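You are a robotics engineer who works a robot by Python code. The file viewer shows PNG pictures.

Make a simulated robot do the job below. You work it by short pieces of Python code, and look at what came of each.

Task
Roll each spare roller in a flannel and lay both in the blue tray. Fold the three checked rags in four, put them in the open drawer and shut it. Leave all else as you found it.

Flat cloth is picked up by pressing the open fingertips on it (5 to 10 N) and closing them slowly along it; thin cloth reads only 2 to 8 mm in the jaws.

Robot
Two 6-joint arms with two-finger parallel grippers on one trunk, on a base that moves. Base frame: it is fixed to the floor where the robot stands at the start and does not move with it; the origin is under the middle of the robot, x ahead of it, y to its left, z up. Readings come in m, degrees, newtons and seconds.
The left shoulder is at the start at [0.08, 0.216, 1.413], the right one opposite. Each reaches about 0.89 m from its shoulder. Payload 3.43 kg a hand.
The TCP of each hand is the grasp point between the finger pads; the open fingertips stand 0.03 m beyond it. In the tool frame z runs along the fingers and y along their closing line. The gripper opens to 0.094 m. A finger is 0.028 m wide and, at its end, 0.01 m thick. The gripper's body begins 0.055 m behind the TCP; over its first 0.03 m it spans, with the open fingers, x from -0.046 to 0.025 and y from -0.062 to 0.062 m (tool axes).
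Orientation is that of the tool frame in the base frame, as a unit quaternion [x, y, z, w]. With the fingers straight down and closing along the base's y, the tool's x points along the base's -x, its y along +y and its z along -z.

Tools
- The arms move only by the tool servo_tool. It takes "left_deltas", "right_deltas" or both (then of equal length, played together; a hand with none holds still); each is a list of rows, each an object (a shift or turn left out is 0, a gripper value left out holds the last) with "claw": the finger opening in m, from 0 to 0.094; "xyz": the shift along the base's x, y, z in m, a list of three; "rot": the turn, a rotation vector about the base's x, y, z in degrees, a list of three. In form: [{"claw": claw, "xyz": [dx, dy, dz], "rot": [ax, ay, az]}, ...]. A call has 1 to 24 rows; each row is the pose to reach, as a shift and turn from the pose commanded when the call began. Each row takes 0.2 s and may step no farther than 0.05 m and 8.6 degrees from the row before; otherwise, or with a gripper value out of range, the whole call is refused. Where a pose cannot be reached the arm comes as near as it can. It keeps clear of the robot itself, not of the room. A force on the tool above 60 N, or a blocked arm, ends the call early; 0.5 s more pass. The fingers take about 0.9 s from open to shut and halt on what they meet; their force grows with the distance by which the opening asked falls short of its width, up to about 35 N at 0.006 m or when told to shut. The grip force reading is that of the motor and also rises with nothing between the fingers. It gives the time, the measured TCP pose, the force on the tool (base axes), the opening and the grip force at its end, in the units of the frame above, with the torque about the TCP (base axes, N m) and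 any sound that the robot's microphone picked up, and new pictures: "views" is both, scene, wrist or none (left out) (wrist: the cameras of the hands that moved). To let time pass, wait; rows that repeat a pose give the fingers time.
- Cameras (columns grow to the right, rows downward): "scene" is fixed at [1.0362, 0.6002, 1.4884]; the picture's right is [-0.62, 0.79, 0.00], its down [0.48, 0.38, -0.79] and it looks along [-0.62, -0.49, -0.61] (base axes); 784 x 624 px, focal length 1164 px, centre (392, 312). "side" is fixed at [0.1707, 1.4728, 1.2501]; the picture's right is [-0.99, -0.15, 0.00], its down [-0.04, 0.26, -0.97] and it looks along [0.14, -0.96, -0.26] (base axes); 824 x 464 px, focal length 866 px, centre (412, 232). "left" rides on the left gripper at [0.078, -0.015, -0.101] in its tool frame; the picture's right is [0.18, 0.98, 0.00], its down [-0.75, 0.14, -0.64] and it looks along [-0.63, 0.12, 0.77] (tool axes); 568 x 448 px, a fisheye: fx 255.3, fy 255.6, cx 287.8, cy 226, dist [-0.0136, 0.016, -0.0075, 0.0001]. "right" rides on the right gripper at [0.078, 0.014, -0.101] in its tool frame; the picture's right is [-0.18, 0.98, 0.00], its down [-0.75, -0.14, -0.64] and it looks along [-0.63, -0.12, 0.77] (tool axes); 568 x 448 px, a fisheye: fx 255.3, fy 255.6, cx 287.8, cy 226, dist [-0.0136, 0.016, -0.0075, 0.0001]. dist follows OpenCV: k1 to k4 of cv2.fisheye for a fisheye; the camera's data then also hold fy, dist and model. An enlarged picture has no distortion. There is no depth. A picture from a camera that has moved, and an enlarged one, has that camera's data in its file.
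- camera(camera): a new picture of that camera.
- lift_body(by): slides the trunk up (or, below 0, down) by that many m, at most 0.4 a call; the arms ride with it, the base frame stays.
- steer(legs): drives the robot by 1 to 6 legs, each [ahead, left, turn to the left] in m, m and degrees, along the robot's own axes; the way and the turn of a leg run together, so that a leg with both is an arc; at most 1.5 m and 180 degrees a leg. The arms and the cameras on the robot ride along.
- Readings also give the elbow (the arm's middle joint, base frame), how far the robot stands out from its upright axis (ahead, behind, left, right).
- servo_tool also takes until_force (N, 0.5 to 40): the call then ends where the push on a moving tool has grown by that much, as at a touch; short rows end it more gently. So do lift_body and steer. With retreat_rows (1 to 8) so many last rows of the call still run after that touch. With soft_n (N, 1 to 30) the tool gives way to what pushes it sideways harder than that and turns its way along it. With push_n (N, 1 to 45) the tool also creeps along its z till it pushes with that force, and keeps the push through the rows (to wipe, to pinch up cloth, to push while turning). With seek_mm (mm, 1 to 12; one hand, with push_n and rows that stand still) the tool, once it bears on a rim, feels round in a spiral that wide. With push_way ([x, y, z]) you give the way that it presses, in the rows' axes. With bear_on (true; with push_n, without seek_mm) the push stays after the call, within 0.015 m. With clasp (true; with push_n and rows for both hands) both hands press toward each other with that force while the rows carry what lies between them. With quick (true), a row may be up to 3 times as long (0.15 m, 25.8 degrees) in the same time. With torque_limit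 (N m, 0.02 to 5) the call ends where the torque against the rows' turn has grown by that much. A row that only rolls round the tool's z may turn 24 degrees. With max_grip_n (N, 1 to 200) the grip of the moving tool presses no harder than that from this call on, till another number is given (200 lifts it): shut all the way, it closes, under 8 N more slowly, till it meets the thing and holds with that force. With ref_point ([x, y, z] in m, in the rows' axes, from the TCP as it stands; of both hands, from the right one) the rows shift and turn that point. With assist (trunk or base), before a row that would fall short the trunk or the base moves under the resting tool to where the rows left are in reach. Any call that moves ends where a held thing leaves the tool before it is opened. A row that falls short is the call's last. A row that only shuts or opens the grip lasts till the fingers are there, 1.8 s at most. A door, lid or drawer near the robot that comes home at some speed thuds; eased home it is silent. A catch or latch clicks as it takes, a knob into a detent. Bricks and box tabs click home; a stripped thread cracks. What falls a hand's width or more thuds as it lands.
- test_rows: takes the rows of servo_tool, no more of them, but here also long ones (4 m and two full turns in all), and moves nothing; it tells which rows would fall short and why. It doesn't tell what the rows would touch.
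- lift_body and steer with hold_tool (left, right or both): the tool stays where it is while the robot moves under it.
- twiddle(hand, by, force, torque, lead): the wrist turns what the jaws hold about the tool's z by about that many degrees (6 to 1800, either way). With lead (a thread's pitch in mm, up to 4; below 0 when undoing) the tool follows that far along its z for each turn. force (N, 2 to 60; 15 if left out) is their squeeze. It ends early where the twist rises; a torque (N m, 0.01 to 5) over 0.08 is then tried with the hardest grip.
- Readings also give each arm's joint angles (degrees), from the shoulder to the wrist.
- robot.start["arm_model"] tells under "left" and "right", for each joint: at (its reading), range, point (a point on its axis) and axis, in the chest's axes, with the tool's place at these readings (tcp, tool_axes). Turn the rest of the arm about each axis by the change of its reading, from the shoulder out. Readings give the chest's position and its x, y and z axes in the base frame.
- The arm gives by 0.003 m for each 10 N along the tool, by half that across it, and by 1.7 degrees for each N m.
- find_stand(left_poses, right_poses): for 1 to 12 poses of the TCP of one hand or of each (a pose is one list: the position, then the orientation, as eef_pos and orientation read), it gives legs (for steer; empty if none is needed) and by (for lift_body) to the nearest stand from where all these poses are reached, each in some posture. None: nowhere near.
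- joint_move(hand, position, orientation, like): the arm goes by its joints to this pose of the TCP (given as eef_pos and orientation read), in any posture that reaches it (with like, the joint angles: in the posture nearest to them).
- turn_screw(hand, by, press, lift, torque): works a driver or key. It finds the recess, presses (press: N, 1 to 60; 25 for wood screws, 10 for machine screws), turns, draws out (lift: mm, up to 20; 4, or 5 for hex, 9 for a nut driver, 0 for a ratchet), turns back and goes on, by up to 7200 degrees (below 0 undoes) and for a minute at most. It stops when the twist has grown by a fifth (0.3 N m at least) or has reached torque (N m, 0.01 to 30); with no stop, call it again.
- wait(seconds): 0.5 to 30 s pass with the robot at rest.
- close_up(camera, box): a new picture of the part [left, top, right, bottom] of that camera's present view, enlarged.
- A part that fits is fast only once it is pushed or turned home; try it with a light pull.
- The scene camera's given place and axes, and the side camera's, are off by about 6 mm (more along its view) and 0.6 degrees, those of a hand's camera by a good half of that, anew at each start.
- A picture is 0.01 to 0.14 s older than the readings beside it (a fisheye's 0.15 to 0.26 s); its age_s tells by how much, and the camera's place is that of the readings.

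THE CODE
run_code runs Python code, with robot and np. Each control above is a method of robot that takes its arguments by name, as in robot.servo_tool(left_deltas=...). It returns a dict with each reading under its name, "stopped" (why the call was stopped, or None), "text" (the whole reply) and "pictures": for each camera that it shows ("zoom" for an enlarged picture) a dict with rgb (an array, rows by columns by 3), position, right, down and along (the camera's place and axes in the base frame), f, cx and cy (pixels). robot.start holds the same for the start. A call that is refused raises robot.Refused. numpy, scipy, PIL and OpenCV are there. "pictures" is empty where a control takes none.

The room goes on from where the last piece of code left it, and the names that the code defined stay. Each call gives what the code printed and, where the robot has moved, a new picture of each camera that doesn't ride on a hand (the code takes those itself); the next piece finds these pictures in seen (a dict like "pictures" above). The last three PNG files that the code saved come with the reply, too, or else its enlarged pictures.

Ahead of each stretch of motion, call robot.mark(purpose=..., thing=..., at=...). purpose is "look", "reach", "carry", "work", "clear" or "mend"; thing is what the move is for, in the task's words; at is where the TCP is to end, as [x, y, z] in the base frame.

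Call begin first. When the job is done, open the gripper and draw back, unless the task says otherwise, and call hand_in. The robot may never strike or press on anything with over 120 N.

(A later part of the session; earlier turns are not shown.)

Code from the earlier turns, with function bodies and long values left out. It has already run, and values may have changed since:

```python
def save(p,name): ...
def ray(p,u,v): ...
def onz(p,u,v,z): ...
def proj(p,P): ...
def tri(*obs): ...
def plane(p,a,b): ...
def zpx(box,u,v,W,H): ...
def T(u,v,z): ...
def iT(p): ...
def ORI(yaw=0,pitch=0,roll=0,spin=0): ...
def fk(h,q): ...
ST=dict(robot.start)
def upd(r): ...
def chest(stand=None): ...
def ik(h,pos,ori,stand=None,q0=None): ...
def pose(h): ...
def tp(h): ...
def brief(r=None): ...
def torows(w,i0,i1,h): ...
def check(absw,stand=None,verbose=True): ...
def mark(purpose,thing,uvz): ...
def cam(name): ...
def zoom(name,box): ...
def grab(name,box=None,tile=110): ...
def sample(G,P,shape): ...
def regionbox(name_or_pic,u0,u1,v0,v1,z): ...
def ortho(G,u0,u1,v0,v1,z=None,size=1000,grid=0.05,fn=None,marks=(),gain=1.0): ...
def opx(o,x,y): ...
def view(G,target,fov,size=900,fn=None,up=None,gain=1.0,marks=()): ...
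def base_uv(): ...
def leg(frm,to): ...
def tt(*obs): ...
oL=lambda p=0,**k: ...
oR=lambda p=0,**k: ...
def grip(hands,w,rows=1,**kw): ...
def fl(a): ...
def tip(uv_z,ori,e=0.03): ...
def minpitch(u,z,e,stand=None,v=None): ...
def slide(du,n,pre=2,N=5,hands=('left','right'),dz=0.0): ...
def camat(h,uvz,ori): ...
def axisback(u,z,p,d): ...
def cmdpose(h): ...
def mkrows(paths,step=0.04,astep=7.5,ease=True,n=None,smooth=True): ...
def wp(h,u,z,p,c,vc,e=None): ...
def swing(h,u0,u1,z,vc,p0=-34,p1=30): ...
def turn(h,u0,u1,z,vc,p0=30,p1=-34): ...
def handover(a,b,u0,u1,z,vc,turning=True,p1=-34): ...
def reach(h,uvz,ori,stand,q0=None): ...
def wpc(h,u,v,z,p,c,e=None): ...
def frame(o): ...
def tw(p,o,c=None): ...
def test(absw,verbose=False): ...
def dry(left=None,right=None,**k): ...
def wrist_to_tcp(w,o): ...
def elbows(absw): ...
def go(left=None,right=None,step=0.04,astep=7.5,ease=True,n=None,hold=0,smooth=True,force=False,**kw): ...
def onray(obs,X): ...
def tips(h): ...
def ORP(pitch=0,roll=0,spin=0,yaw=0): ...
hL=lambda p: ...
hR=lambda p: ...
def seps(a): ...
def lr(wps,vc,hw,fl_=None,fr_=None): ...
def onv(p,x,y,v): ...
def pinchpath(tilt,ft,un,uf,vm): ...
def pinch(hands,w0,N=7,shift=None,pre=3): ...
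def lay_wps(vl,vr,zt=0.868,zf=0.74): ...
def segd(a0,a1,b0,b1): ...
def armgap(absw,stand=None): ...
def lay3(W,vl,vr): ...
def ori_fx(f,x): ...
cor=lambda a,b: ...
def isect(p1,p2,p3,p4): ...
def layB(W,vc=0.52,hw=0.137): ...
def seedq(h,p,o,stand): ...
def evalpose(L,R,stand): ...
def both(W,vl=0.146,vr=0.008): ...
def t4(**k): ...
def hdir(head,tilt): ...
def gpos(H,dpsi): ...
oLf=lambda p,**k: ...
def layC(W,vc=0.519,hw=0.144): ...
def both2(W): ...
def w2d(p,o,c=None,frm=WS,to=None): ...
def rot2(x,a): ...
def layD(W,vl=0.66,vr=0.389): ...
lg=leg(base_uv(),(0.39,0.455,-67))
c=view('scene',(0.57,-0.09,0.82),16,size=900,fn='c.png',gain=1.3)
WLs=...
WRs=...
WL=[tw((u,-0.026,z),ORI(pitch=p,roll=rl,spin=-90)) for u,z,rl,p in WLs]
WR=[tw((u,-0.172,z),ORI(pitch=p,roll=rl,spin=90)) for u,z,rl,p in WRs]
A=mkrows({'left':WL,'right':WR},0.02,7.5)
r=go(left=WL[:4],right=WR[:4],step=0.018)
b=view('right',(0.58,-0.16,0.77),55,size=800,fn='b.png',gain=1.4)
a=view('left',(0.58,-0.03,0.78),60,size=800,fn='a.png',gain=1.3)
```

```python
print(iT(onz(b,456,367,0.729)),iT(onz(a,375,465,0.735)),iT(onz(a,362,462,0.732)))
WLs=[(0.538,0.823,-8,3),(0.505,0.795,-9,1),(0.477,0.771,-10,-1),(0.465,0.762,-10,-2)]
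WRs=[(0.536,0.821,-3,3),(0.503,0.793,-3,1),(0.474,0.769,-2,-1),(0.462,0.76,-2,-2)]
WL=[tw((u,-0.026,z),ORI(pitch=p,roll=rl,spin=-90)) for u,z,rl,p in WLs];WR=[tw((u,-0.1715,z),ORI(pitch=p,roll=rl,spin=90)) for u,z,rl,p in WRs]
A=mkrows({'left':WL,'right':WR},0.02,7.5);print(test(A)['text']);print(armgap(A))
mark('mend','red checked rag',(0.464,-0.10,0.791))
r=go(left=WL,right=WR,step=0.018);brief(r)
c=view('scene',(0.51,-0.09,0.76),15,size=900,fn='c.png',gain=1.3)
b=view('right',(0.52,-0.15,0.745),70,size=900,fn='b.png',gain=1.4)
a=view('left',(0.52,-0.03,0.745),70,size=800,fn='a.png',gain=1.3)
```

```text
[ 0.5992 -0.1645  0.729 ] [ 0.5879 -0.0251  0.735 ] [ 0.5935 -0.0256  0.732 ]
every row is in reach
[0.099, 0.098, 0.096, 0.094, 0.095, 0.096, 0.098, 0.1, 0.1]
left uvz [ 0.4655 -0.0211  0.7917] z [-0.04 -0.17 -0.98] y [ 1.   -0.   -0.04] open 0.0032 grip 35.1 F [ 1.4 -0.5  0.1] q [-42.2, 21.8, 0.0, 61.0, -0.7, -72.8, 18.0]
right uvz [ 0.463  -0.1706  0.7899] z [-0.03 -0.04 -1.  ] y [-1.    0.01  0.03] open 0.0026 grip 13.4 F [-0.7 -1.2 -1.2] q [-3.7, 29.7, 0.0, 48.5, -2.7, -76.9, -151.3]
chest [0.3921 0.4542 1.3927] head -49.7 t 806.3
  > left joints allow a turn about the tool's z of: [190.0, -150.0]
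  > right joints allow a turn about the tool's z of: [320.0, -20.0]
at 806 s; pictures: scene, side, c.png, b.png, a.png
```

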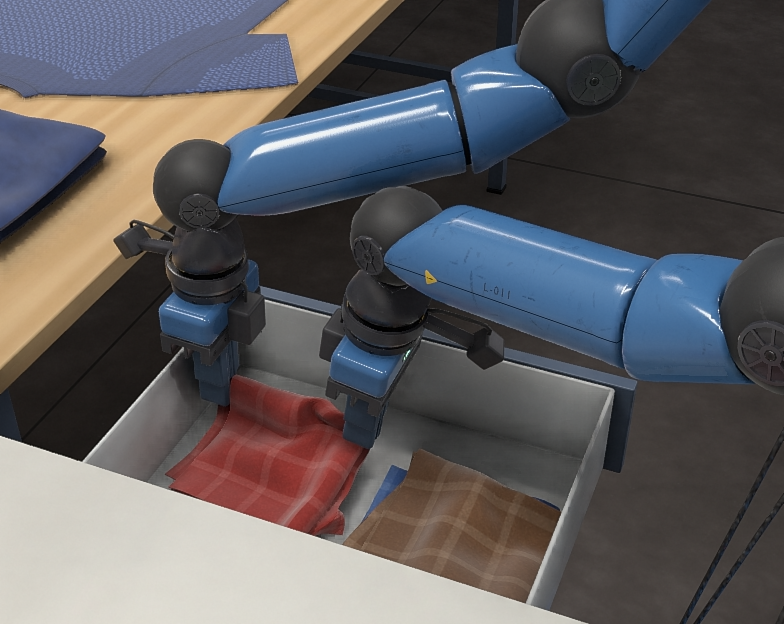

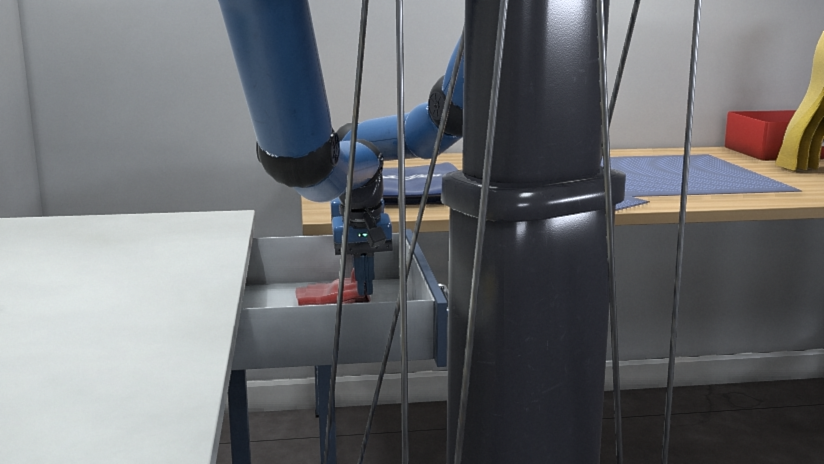

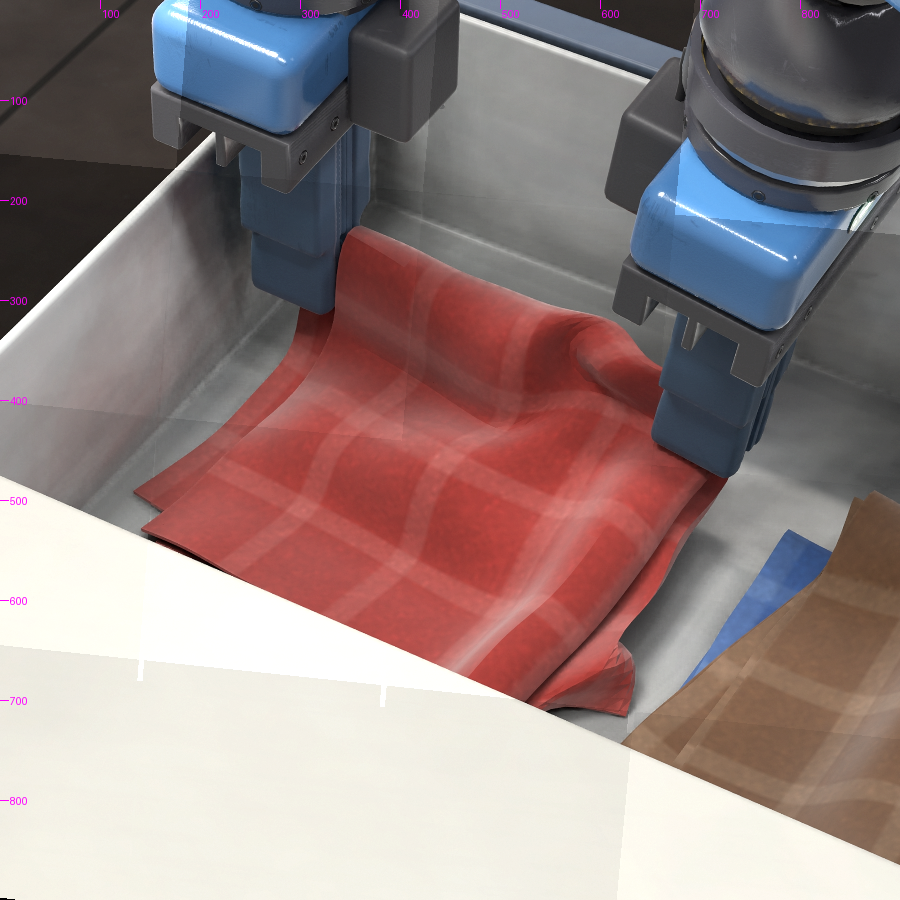

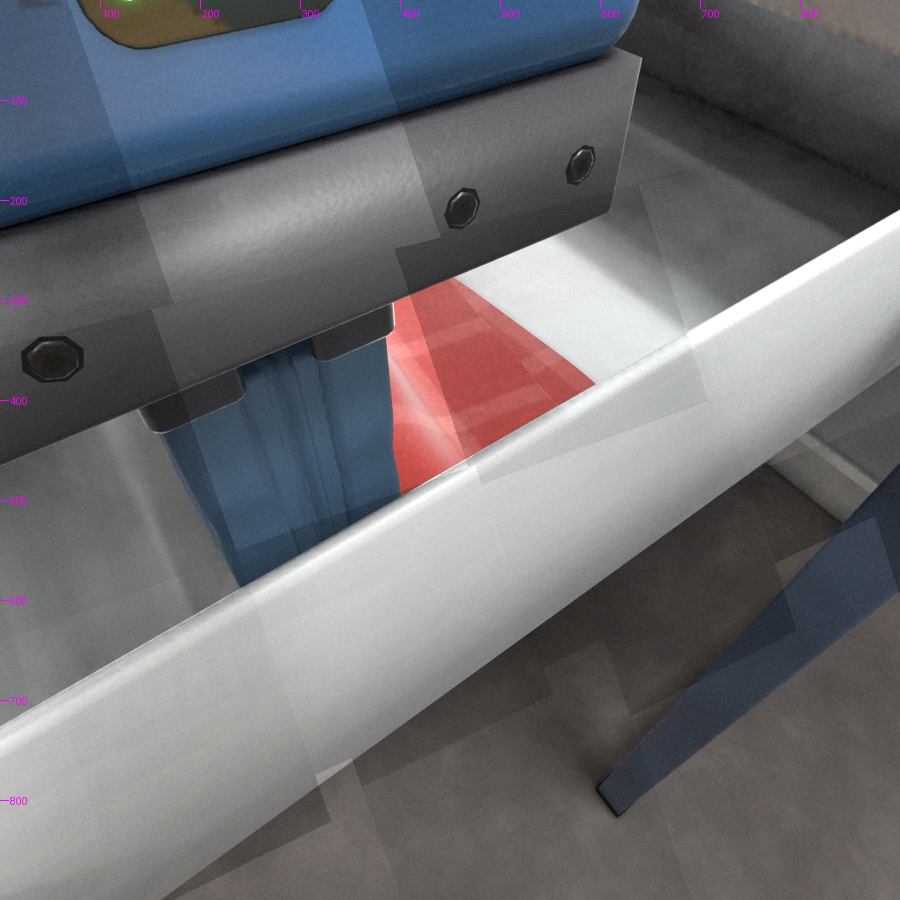

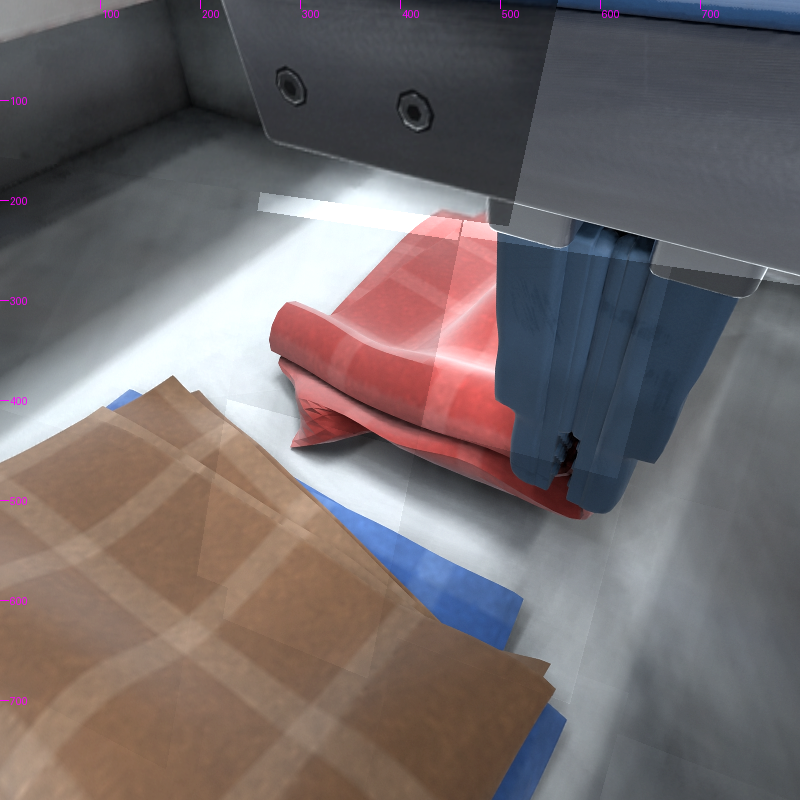

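```python
WL=[tw((u,v,z),ORI(pitch=-2,roll=rl,spin=-90),0.026) for u,v,z,rl in ((0.447,-0.029,0.757,-12),(0.428,-0.031,0.756,-15),(0.425,-0.027,0.79,-15),(0.44,-0.005,0.855,-12))]
WR=[tw((u,v,z),ORI(pitch=-2,roll=-1,spin=90),0.026) for u,v,z in ((0.444,-0.165,0.754),(0.425,-0.162,0.753),(0.422,-0.162,0.79),(0.43,-0.15,0.855))]
A=mkrows({'left':WL,'right':WR},0.02,7.5);print(test(A)['text']);print(armgap(A))
mark('clear','red checked rag',(0.435,-0.08,0.885))
r=grip(['left','right'],0.026)
r=go(left=WL,right=WR,step=0.018);brief(r)
c=view('scene',(0.51,-0.09,0.745),15,size=900,fn='c.png',gain=1.3)
b=view('right',(0.52,-0.11,0.74),70,size=900,fn='b.png',gain=1.4)
a=view('left',(0.52,-0.05,0.74),60,size=900,fn='a.png',gain=1.2)
```

```text
every row is in reach
[0.1, 0.098, 0.097, 0.096, 0.091, 0.087, 0.085, 0.086, 0.088, 0.089]
left uvz [0.4412 0.0014 0.8841] z [-0.03 -0.21 -0.98] y [ 1.   -0.01 -0.03] open 0.0261 grip 0.0 F [-1.6 -0.4 -2.3] q [-46.5, 16.9, 0.0, 84.7, -3.0, -89.7, 21.4]
right uvz [ 0.4306 -0.1492  0.885 ] z [-0.04 -0.02 -1.  ] y [-1.    0.    0.04] open 0.0264 grip 0.1 F [ 0.3 -1.5  0.5] q [-1.4, 21.5, 0.0, 78.9, -2.6, -100.6, -154.6]
chest [0.3921 0.454  1.3927] head -49.7 t 809.5
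  > left joints allow a turn about the tool's z of: [190.0, -50.0]
  > right joints allow a turn about the tool's z of: [320.0, -10.0]
at 809 s; pictures: scene, side, c.png, b.png, a.png
```

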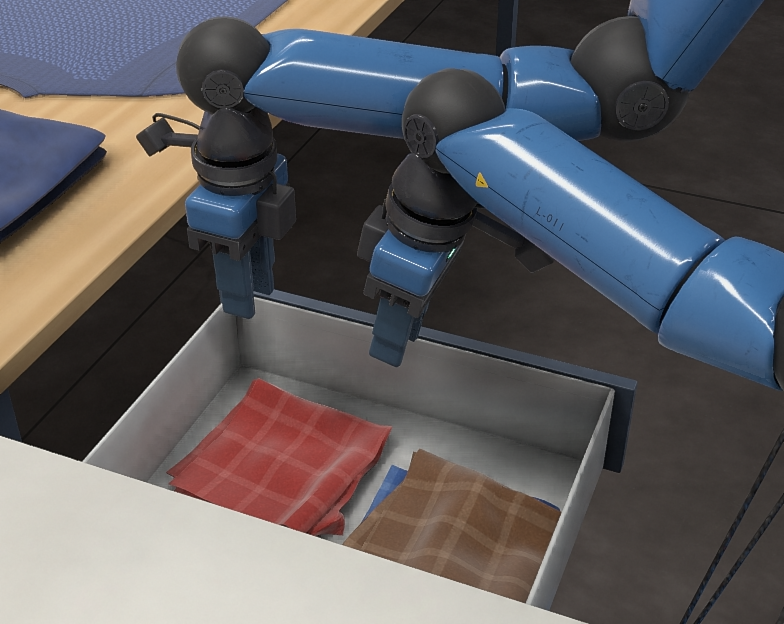

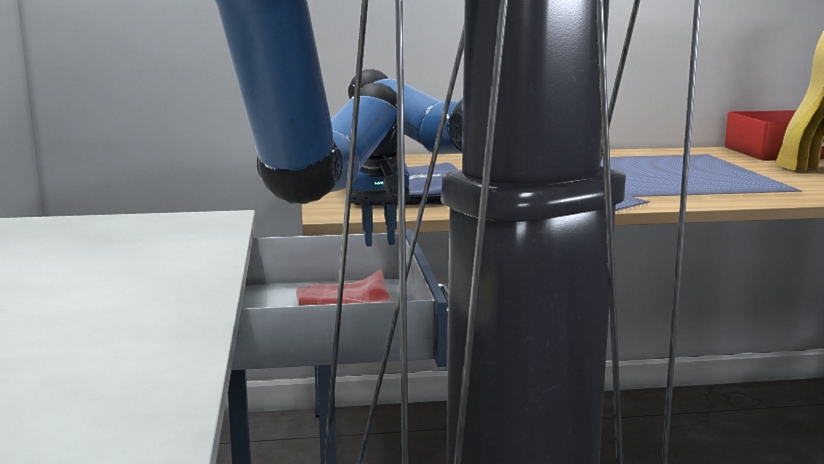

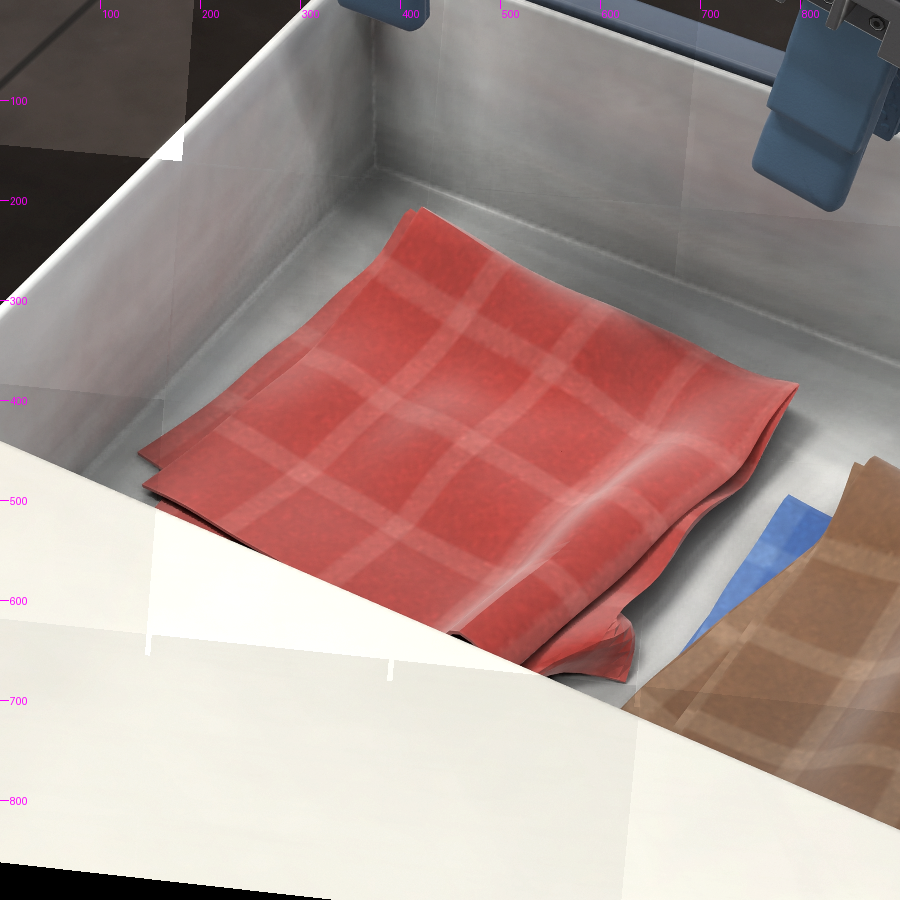

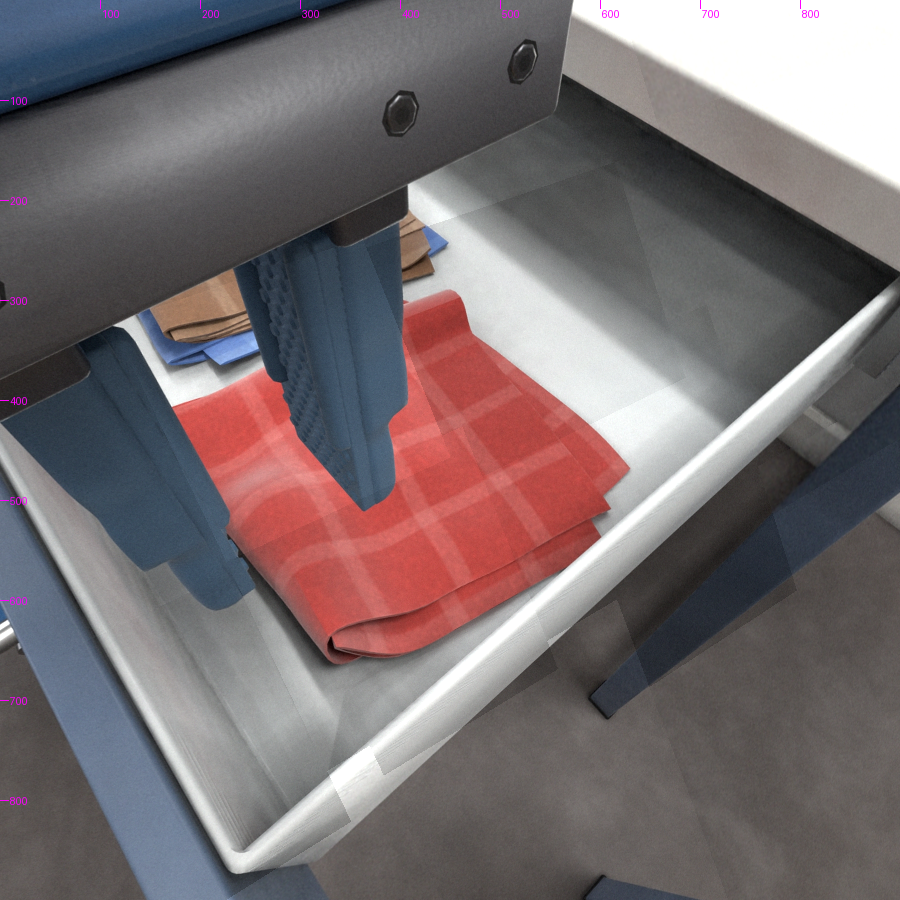

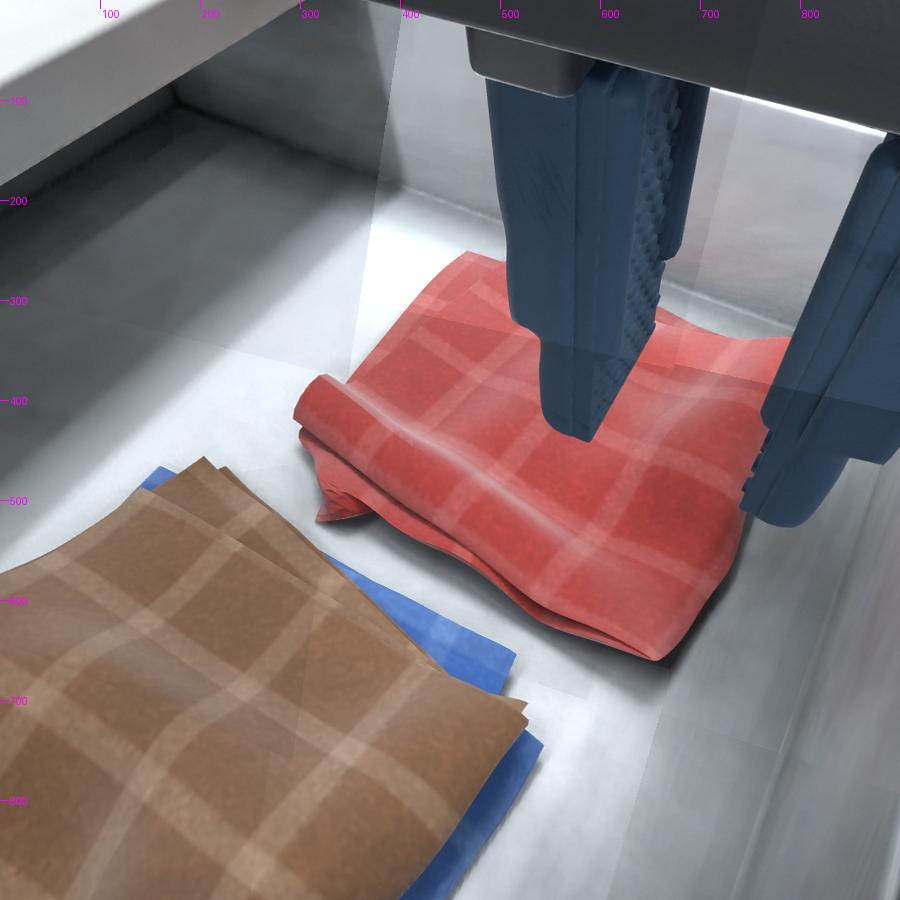

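```python
print('top',tt((c,143,487),(b,610,510)))
print('2nd',iT(onz(c,138,453,0.735)),iT(onz(b,600,537,0.735)))
print('3rd',tt((b,630,468),(a,467,252)),iT(onz(b,630,468,0.731)))
print('fold corner',tt((c,797,385),(a,660,660)))
print('hem fold',tt((c,422,208),(b,333,645)))
print('spine end',tt((c,455,633),(a,322,376)))
s=view('side',(0.50,-0.03,0.77),9,size=900,fn='c.png',gain=1.3)
GL=grab('left')
ob=ortho(GL,0.38,0.66,-0.21,0.19,z=0.742,fn='a.png',grid=0.02,size=1200,gain=1.2)
```

```text
top (array([ 0.5583, -0.1745,  0.7283]), array([0.0011, 0.0011]))
2nd [ 0.5514 -0.1791  0.735 ] [ 0.5425 -0.1826  0.735 ]
3rd (array([ 0.5817, -0.1666,  0.7272]), array([0.0012, 0.0012])) [ 0.5807 -0.1673  0.731 ]
fold corner (array([ 0.4238, -0.0131,  0.7394]), array([0.001, 0.001]))
hem fold (array([ 0.4271, -0.1508,  0.7552]), array([0.0021, 0.0021]))
spine end (array([ 0.5773, -0.0498,  0.7476]), array([0.0005, 0.0005]))
at 809 s; pictures: c.png, a.png
```

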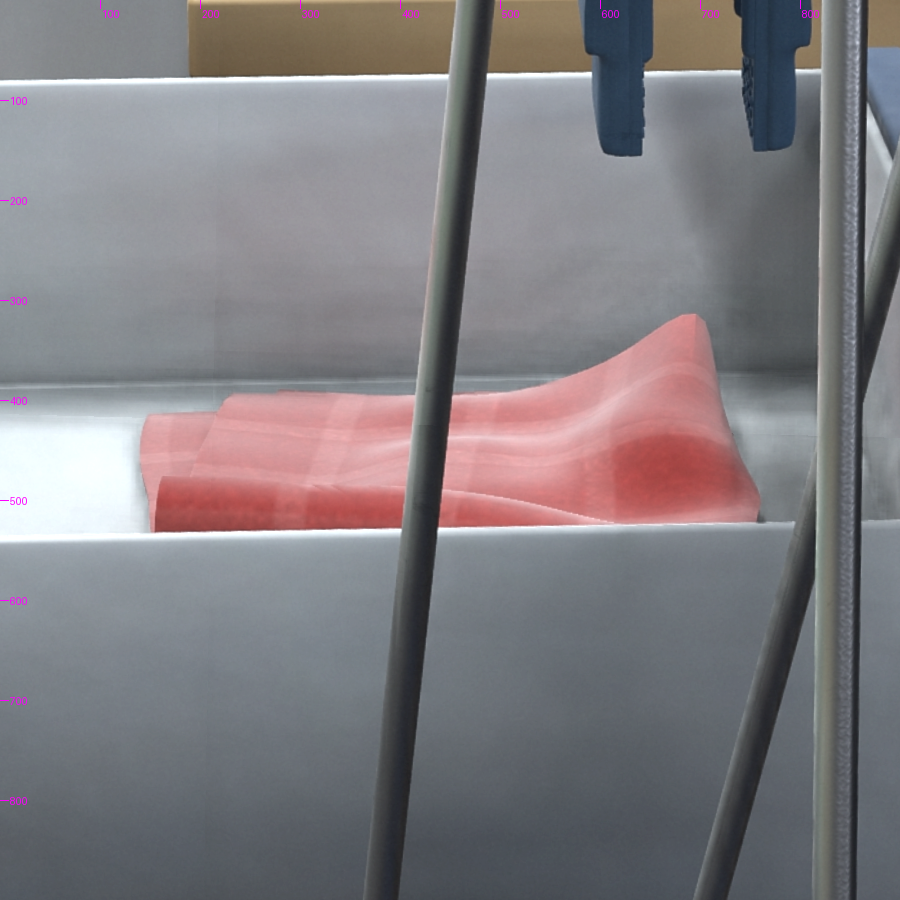

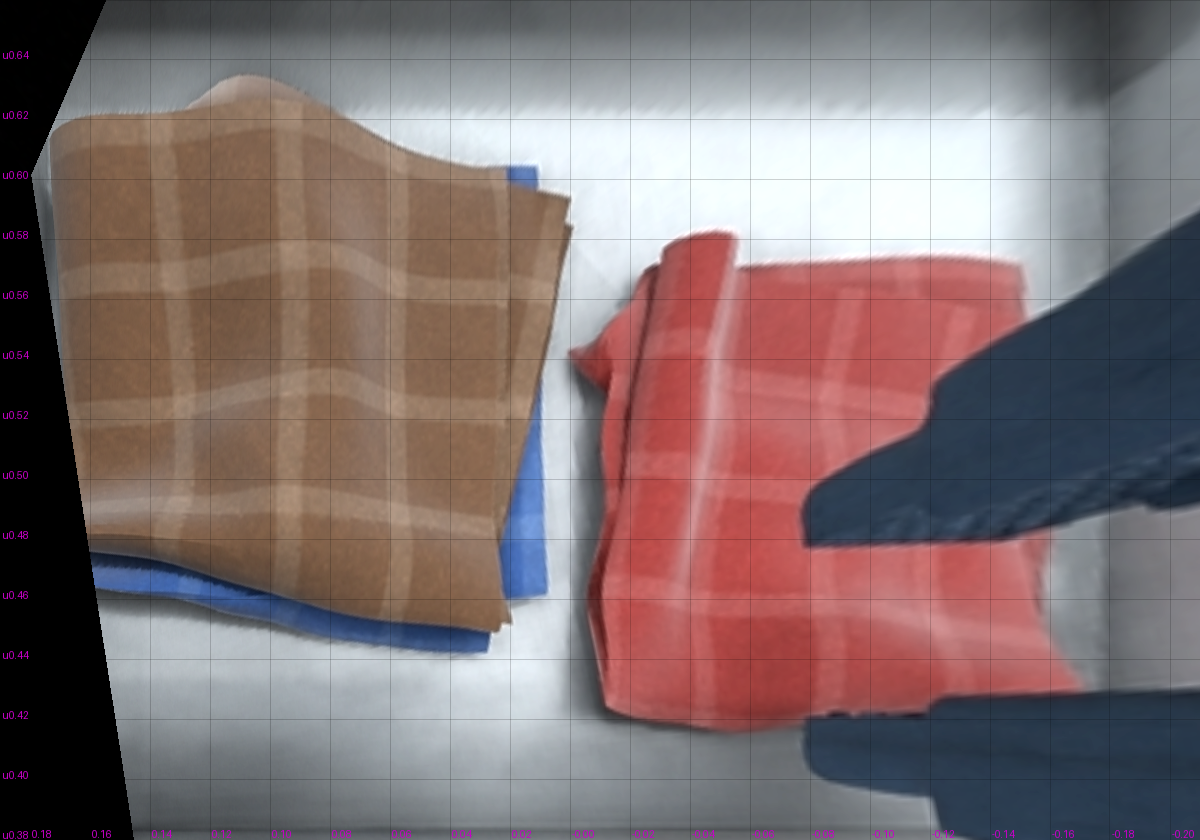

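```python
s=view('side',(0.50,0.10,0.77),22,size=1100,fn='c.png',gain=1.3)
b=view('right',(0.35,-0.05,0.78),70,size=900,fn='b.png',gain=1.3)
oD=ORI(pitch=45,spin=90)
WL=[tw((0.50,0.04,0.90),ORI(roll=-18,spin=-90),0.04),tw((0.58,0.09,0.93),ORI(roll=-24,spin=-90),0.04),tw((0.63,0.12,0.94),ORI(roll=-28,spin=-90),0.04)]
WR=[tw((0.375,-0.11,0.872),ORI(pitch=14,spin=90),0.0),tw((0.333,-0.045,0.845),ORI(pitch=34,spin=90),0.0),tw((0.340,-0.008,0.796),oD,0.0)]
A=mkrows(dict(left=WL,right=WR),0.035,7.5);print(test(A)['text'],armgap(A));check(A);elbows(A)
for u in (0.40,0.50,0.60,0.68):
    q,e=ik('right',T(*tip((u,-0.008,0.796),oD)),oD,None,np.array([0,10,0,80,30,-85,-140.]));print(u,q.round(),e,np.hypot(*fk('right',q)[2][3][:2]).round(3))
```

```text
right hand would fall short: row 6, 7, 8, 9 (row 6: joint 6 at its end (1 is at the shoulder); short by 0.02 m and 4.0 degrees; another posture of the arm reaches the last pose; with assist the robot looks for a place from which the rows are in reach) [0.089, 0.113, 0.161, 0.201, 0.231, 0.267, 0.297, 0.32, 0.344, 0.357]
left rows 9 maxerr 0.0 bad [] qmin [-46.5 -15.1   0.   84.6  -5.6 -95.9  -1.8] qmax [-22.2  17.    0.  132.7   1.  -89.6  21.4] maxdq 8.6
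right rows 9 maxerr 44.0 bad [np.int64(6), np.int64(7), np.int64(8), np.int64(9)] qmin [  -1.4   -8.2    0.    78.7   -2.5 -103.6 -172. ] qmax [  28.1   21.6    0.   103.    37.9  -92.  -154.7] maxdq 7.4
left elbow radius [0.21, 0.209, 0.209, 0.212, 0.217, 0.223, 0.23, 0.235, 0.239, 0.239]
right elbow radius [0.326, 0.32, 0.309, 0.297, 0.284, 0.267, 0.251, 0.236, 0.224, 0.219]
0.4 [  20.   -8.    0.   96.   41.  -85. -172.] 24.1 0.22
0.5 [   5.   -5.    0.   90.   44.  -73. -170.] 0.0 0.232
0.6 [ -10.    2.    0.   82.   41.  -62. -158.] 0.0 0.245
0.68 [ -19.   11.    0.   71.   39.  -54. -152.] 0.0 0.255
at 809 s; pictures: scene, side, c.png, b.png
```

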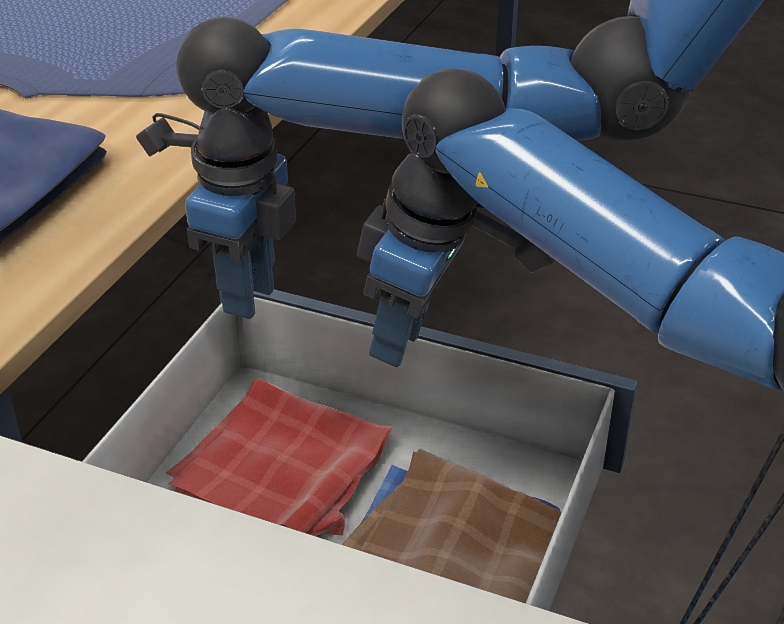

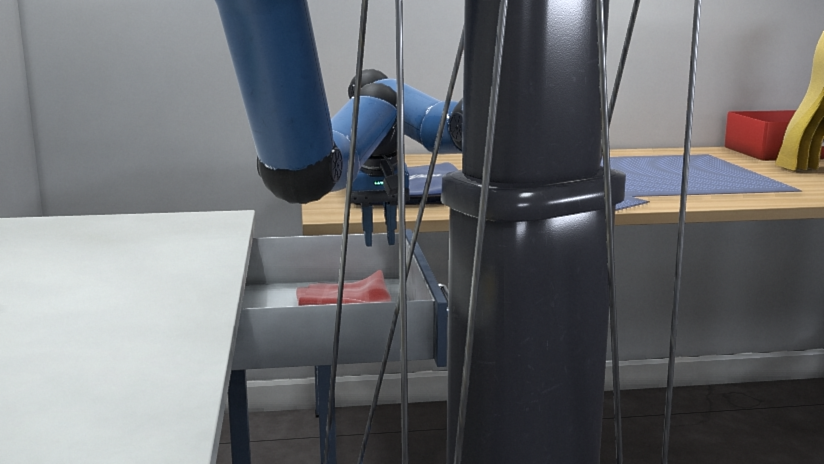

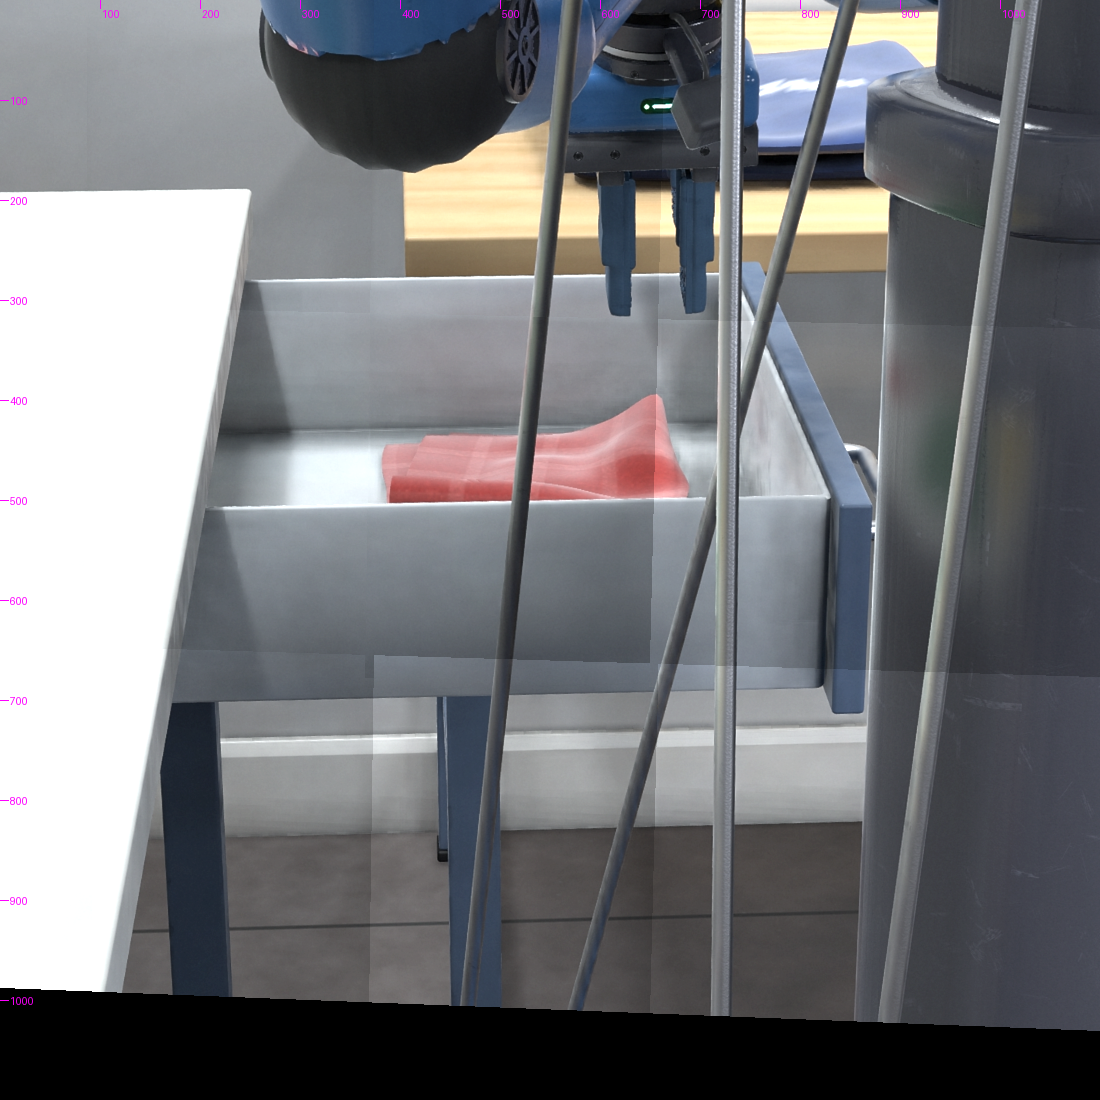

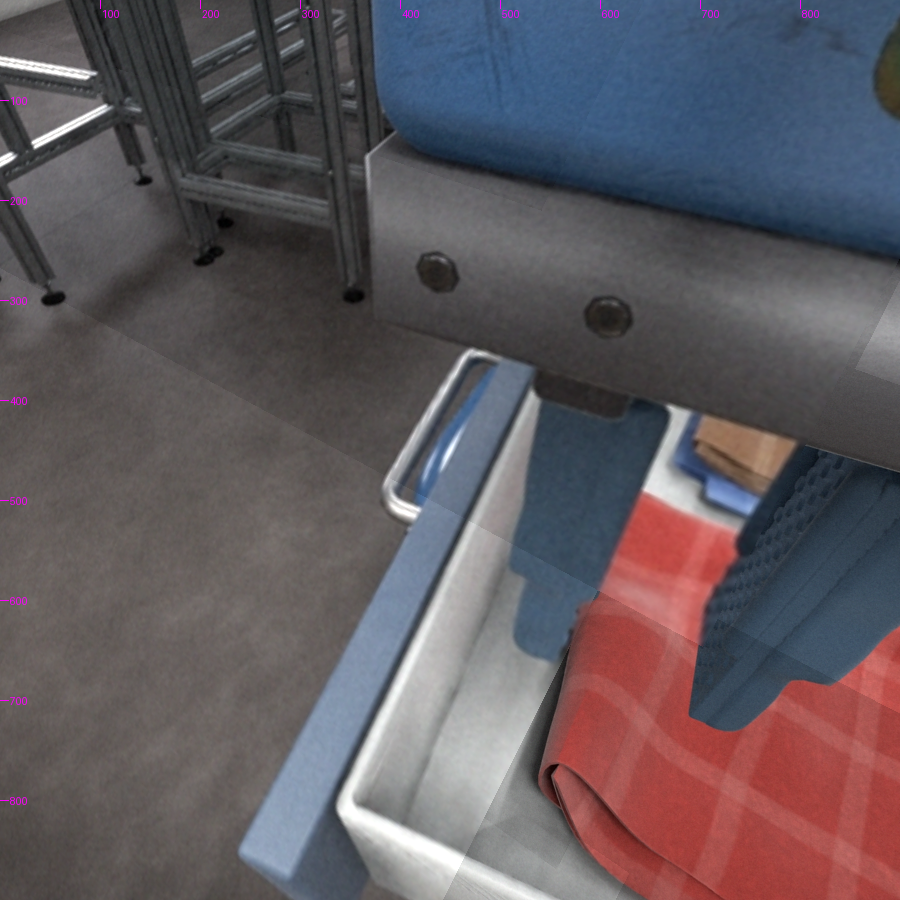

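```python
print(tips('left'),tips('right'))
```

```text
[ 0.4403 -0.0049  0.8548] [ 0.4293 -0.1497  0.855 ]
at 809 s; pictures: none, as the robot has not moved
```

```python
p=view('side',(0.5,0,0.80),32,fn='a.png')
p=view('scene',(0.52,0,0.80),34,fn='b.png')
print(ST['right_joint angles'],ST['left_joint angles'], base_uv())
for sp in (90,60,45,30,0):
    o=lambda pi,s:ORI(pitch=pi,spin=s)
    WR=[tw((0.375,-0.11,0.872),o(14,90+(sp-90)*0.35),0.0),tw((0.333,-0.045,0.850),o(34,90+(sp-90)*0.75),0.0),tw((0.340,-0.008,0.796),o(45,sp),0.0),tw((0.5,-0.008,0.796),o(45,sp),0.0),tw((0.66,-0.008,0.796),o(45,sp),0.0)]
    A=mkrows({'right':WR},0.04,7.5)
    print(sp,test(A)['text'][:300]);check(A);elbows(A)
```

```text
[-1.4, 21.5, 0.0, 78.9, -2.6, -100.6, -154.6] [-46.5, 16.9, 0.0, 84.7, -3.0, -89.7, 21.4] [  0.3953   0.4554 -65.9   ]
90 right hand would fall short: row 5, 6, 7, 8, 9, 10, 11, 12, 13, 14, 15, 16, 17 (row 5: joint 6 at its end (1 is at the shoulder); short by 0.008 m and 2.0 degrees; the last pose is in reach with the trunk moved by -0.4 m; with assist the robot looks for a place from which the rows are in reach)
right rows 17 maxerr 43.3 bad [np.int64(5), np.int64(6), np.int64(7), np.int64(8), np.int64(9), np.int64(10), np.int64(11)] qmin [ -17.2   -8.4    0.    73.9   -2.5 -103.6 -172. ] qmax [  27.8   21.6    0.   103.5   44.4  -56.2 -153.4] maxdq 8.2
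right elbow radius [0.326, 0.319, 0.305, 0.293, 0.276, 0.258, 0.241, 0.224, 0.219, 0.219, 0.221, 0.226, 0.232, 0.237, 0.241, 0.245, 0.249, 0.252]
60 right hand would fall short: row 13, 14, 15, 16, 17, 18 (row 13: the arm would meet the other arm; short by 0.008 m and 0.0 degrees; the last pose is in reach with the trunk moved by -0.4 m; with assist the robot looks for a place from which the rows are in reach)
right rows 18 maxerr 0.0 bad [] qmin [ -17.2   -7.7    0.    73.9   -2.5 -103.7 -160.8] qmax [  34.1   21.6    0.   102.6   45.2  -56.2 -123.4] maxdq 8.8
right elbow radius [0.326, 0.32, 0.31, 0.298, 0.286, 0.272, 0.257, 0.241, 0.226, 0.224, 0.222, 0.222, 0.227, 0.232, 0.237, 0.241, 0.245, 0.249, 0.252]
45 right hand would fall short: row 14, 15, 16, 17, 18, 19 (row 14: the arm would meet the other arm; short by 0.004 m and 0.0 degrees; the last pose is in reach with the trunk moved by -0.4 m; with assist the robot looks for a place from which the rows are in reach)
right rows 19 maxerr 0.0 bad [] qmin [ -17.2   -7.7    0.    73.9   -2.5 -103.8 -154.7] qmax [  34.4   21.6    0.   102.5   45.2  -56.2 -108.4] maxdq 9.0
right elbow radius [0.326, 0.321, 0.312, 0.302, 0.292, 0.281, 0.268, 0.254, 0.24, 0.227, 0.224, 0.222, 0.222, 0.226, 0.232, 0.236, 0.241, 0.245, 0.249, 0.252]
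30 right hand would fall short: row 16, 17, 18, 19, 20, 21 (row 16: the arm would meet the other arm; short by 0.008 m and 0.0 degrees; the last pose is in reach with the trunk moved by -0.4 m; with assist the robot looks for a place from which the rows are in reach)
right rows 21 maxerr 0.0 bad [] qmin [ -17.2   -7.7    0.    73.9   -2.5 -103.8 -154.7] qmax [ 34.1  21.6   0.  102.4  45.2 -56.2 -93.4] maxdq 8.9
right elbow radius [0.326, 0.322, 0.315, 0.307, 0.298, 0.289, 0.28, 0.269, 0.257, 0.245, 0.234, 0.225, 0.224, 0.222, 0.222, 0.227, 0.232, 0.237, 0.241, 0.245, 0.25, 0.252]
0 right hand would fall short: row 19, 20, 21, 22, 23, 24 (row 19: the arm would meet the other arm; short by 0.004 m and 0.0 degrees; the last pose is in reach with the trunk moved by -0.4 m; with assist the robot looks for a place from which the rows are in reach)
right rows 24 maxerr 0.0 bad [] qmin [ -17.2   -7.7    0.    73.9   -2.5 -104.2 -154.7] qmax [ 34.5  21.6   0.  102.3  45.2 -56.2 -63.4] maxdq 9.1
right elbow radius [0.326, 0.323, 0.319, 0.313, 0.307, 0.299, 0.292, 0.286, 0.279, 0.27, 0.26, 0.249, 0.24, 0.232, 0.226, 0.224, 0.223, 0.222, 0.226, 0.231, 0.236, 0.241, 0.245, 0.25, 0.252]
at 809 s; pictures: scene, side, a.png, b.png
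```

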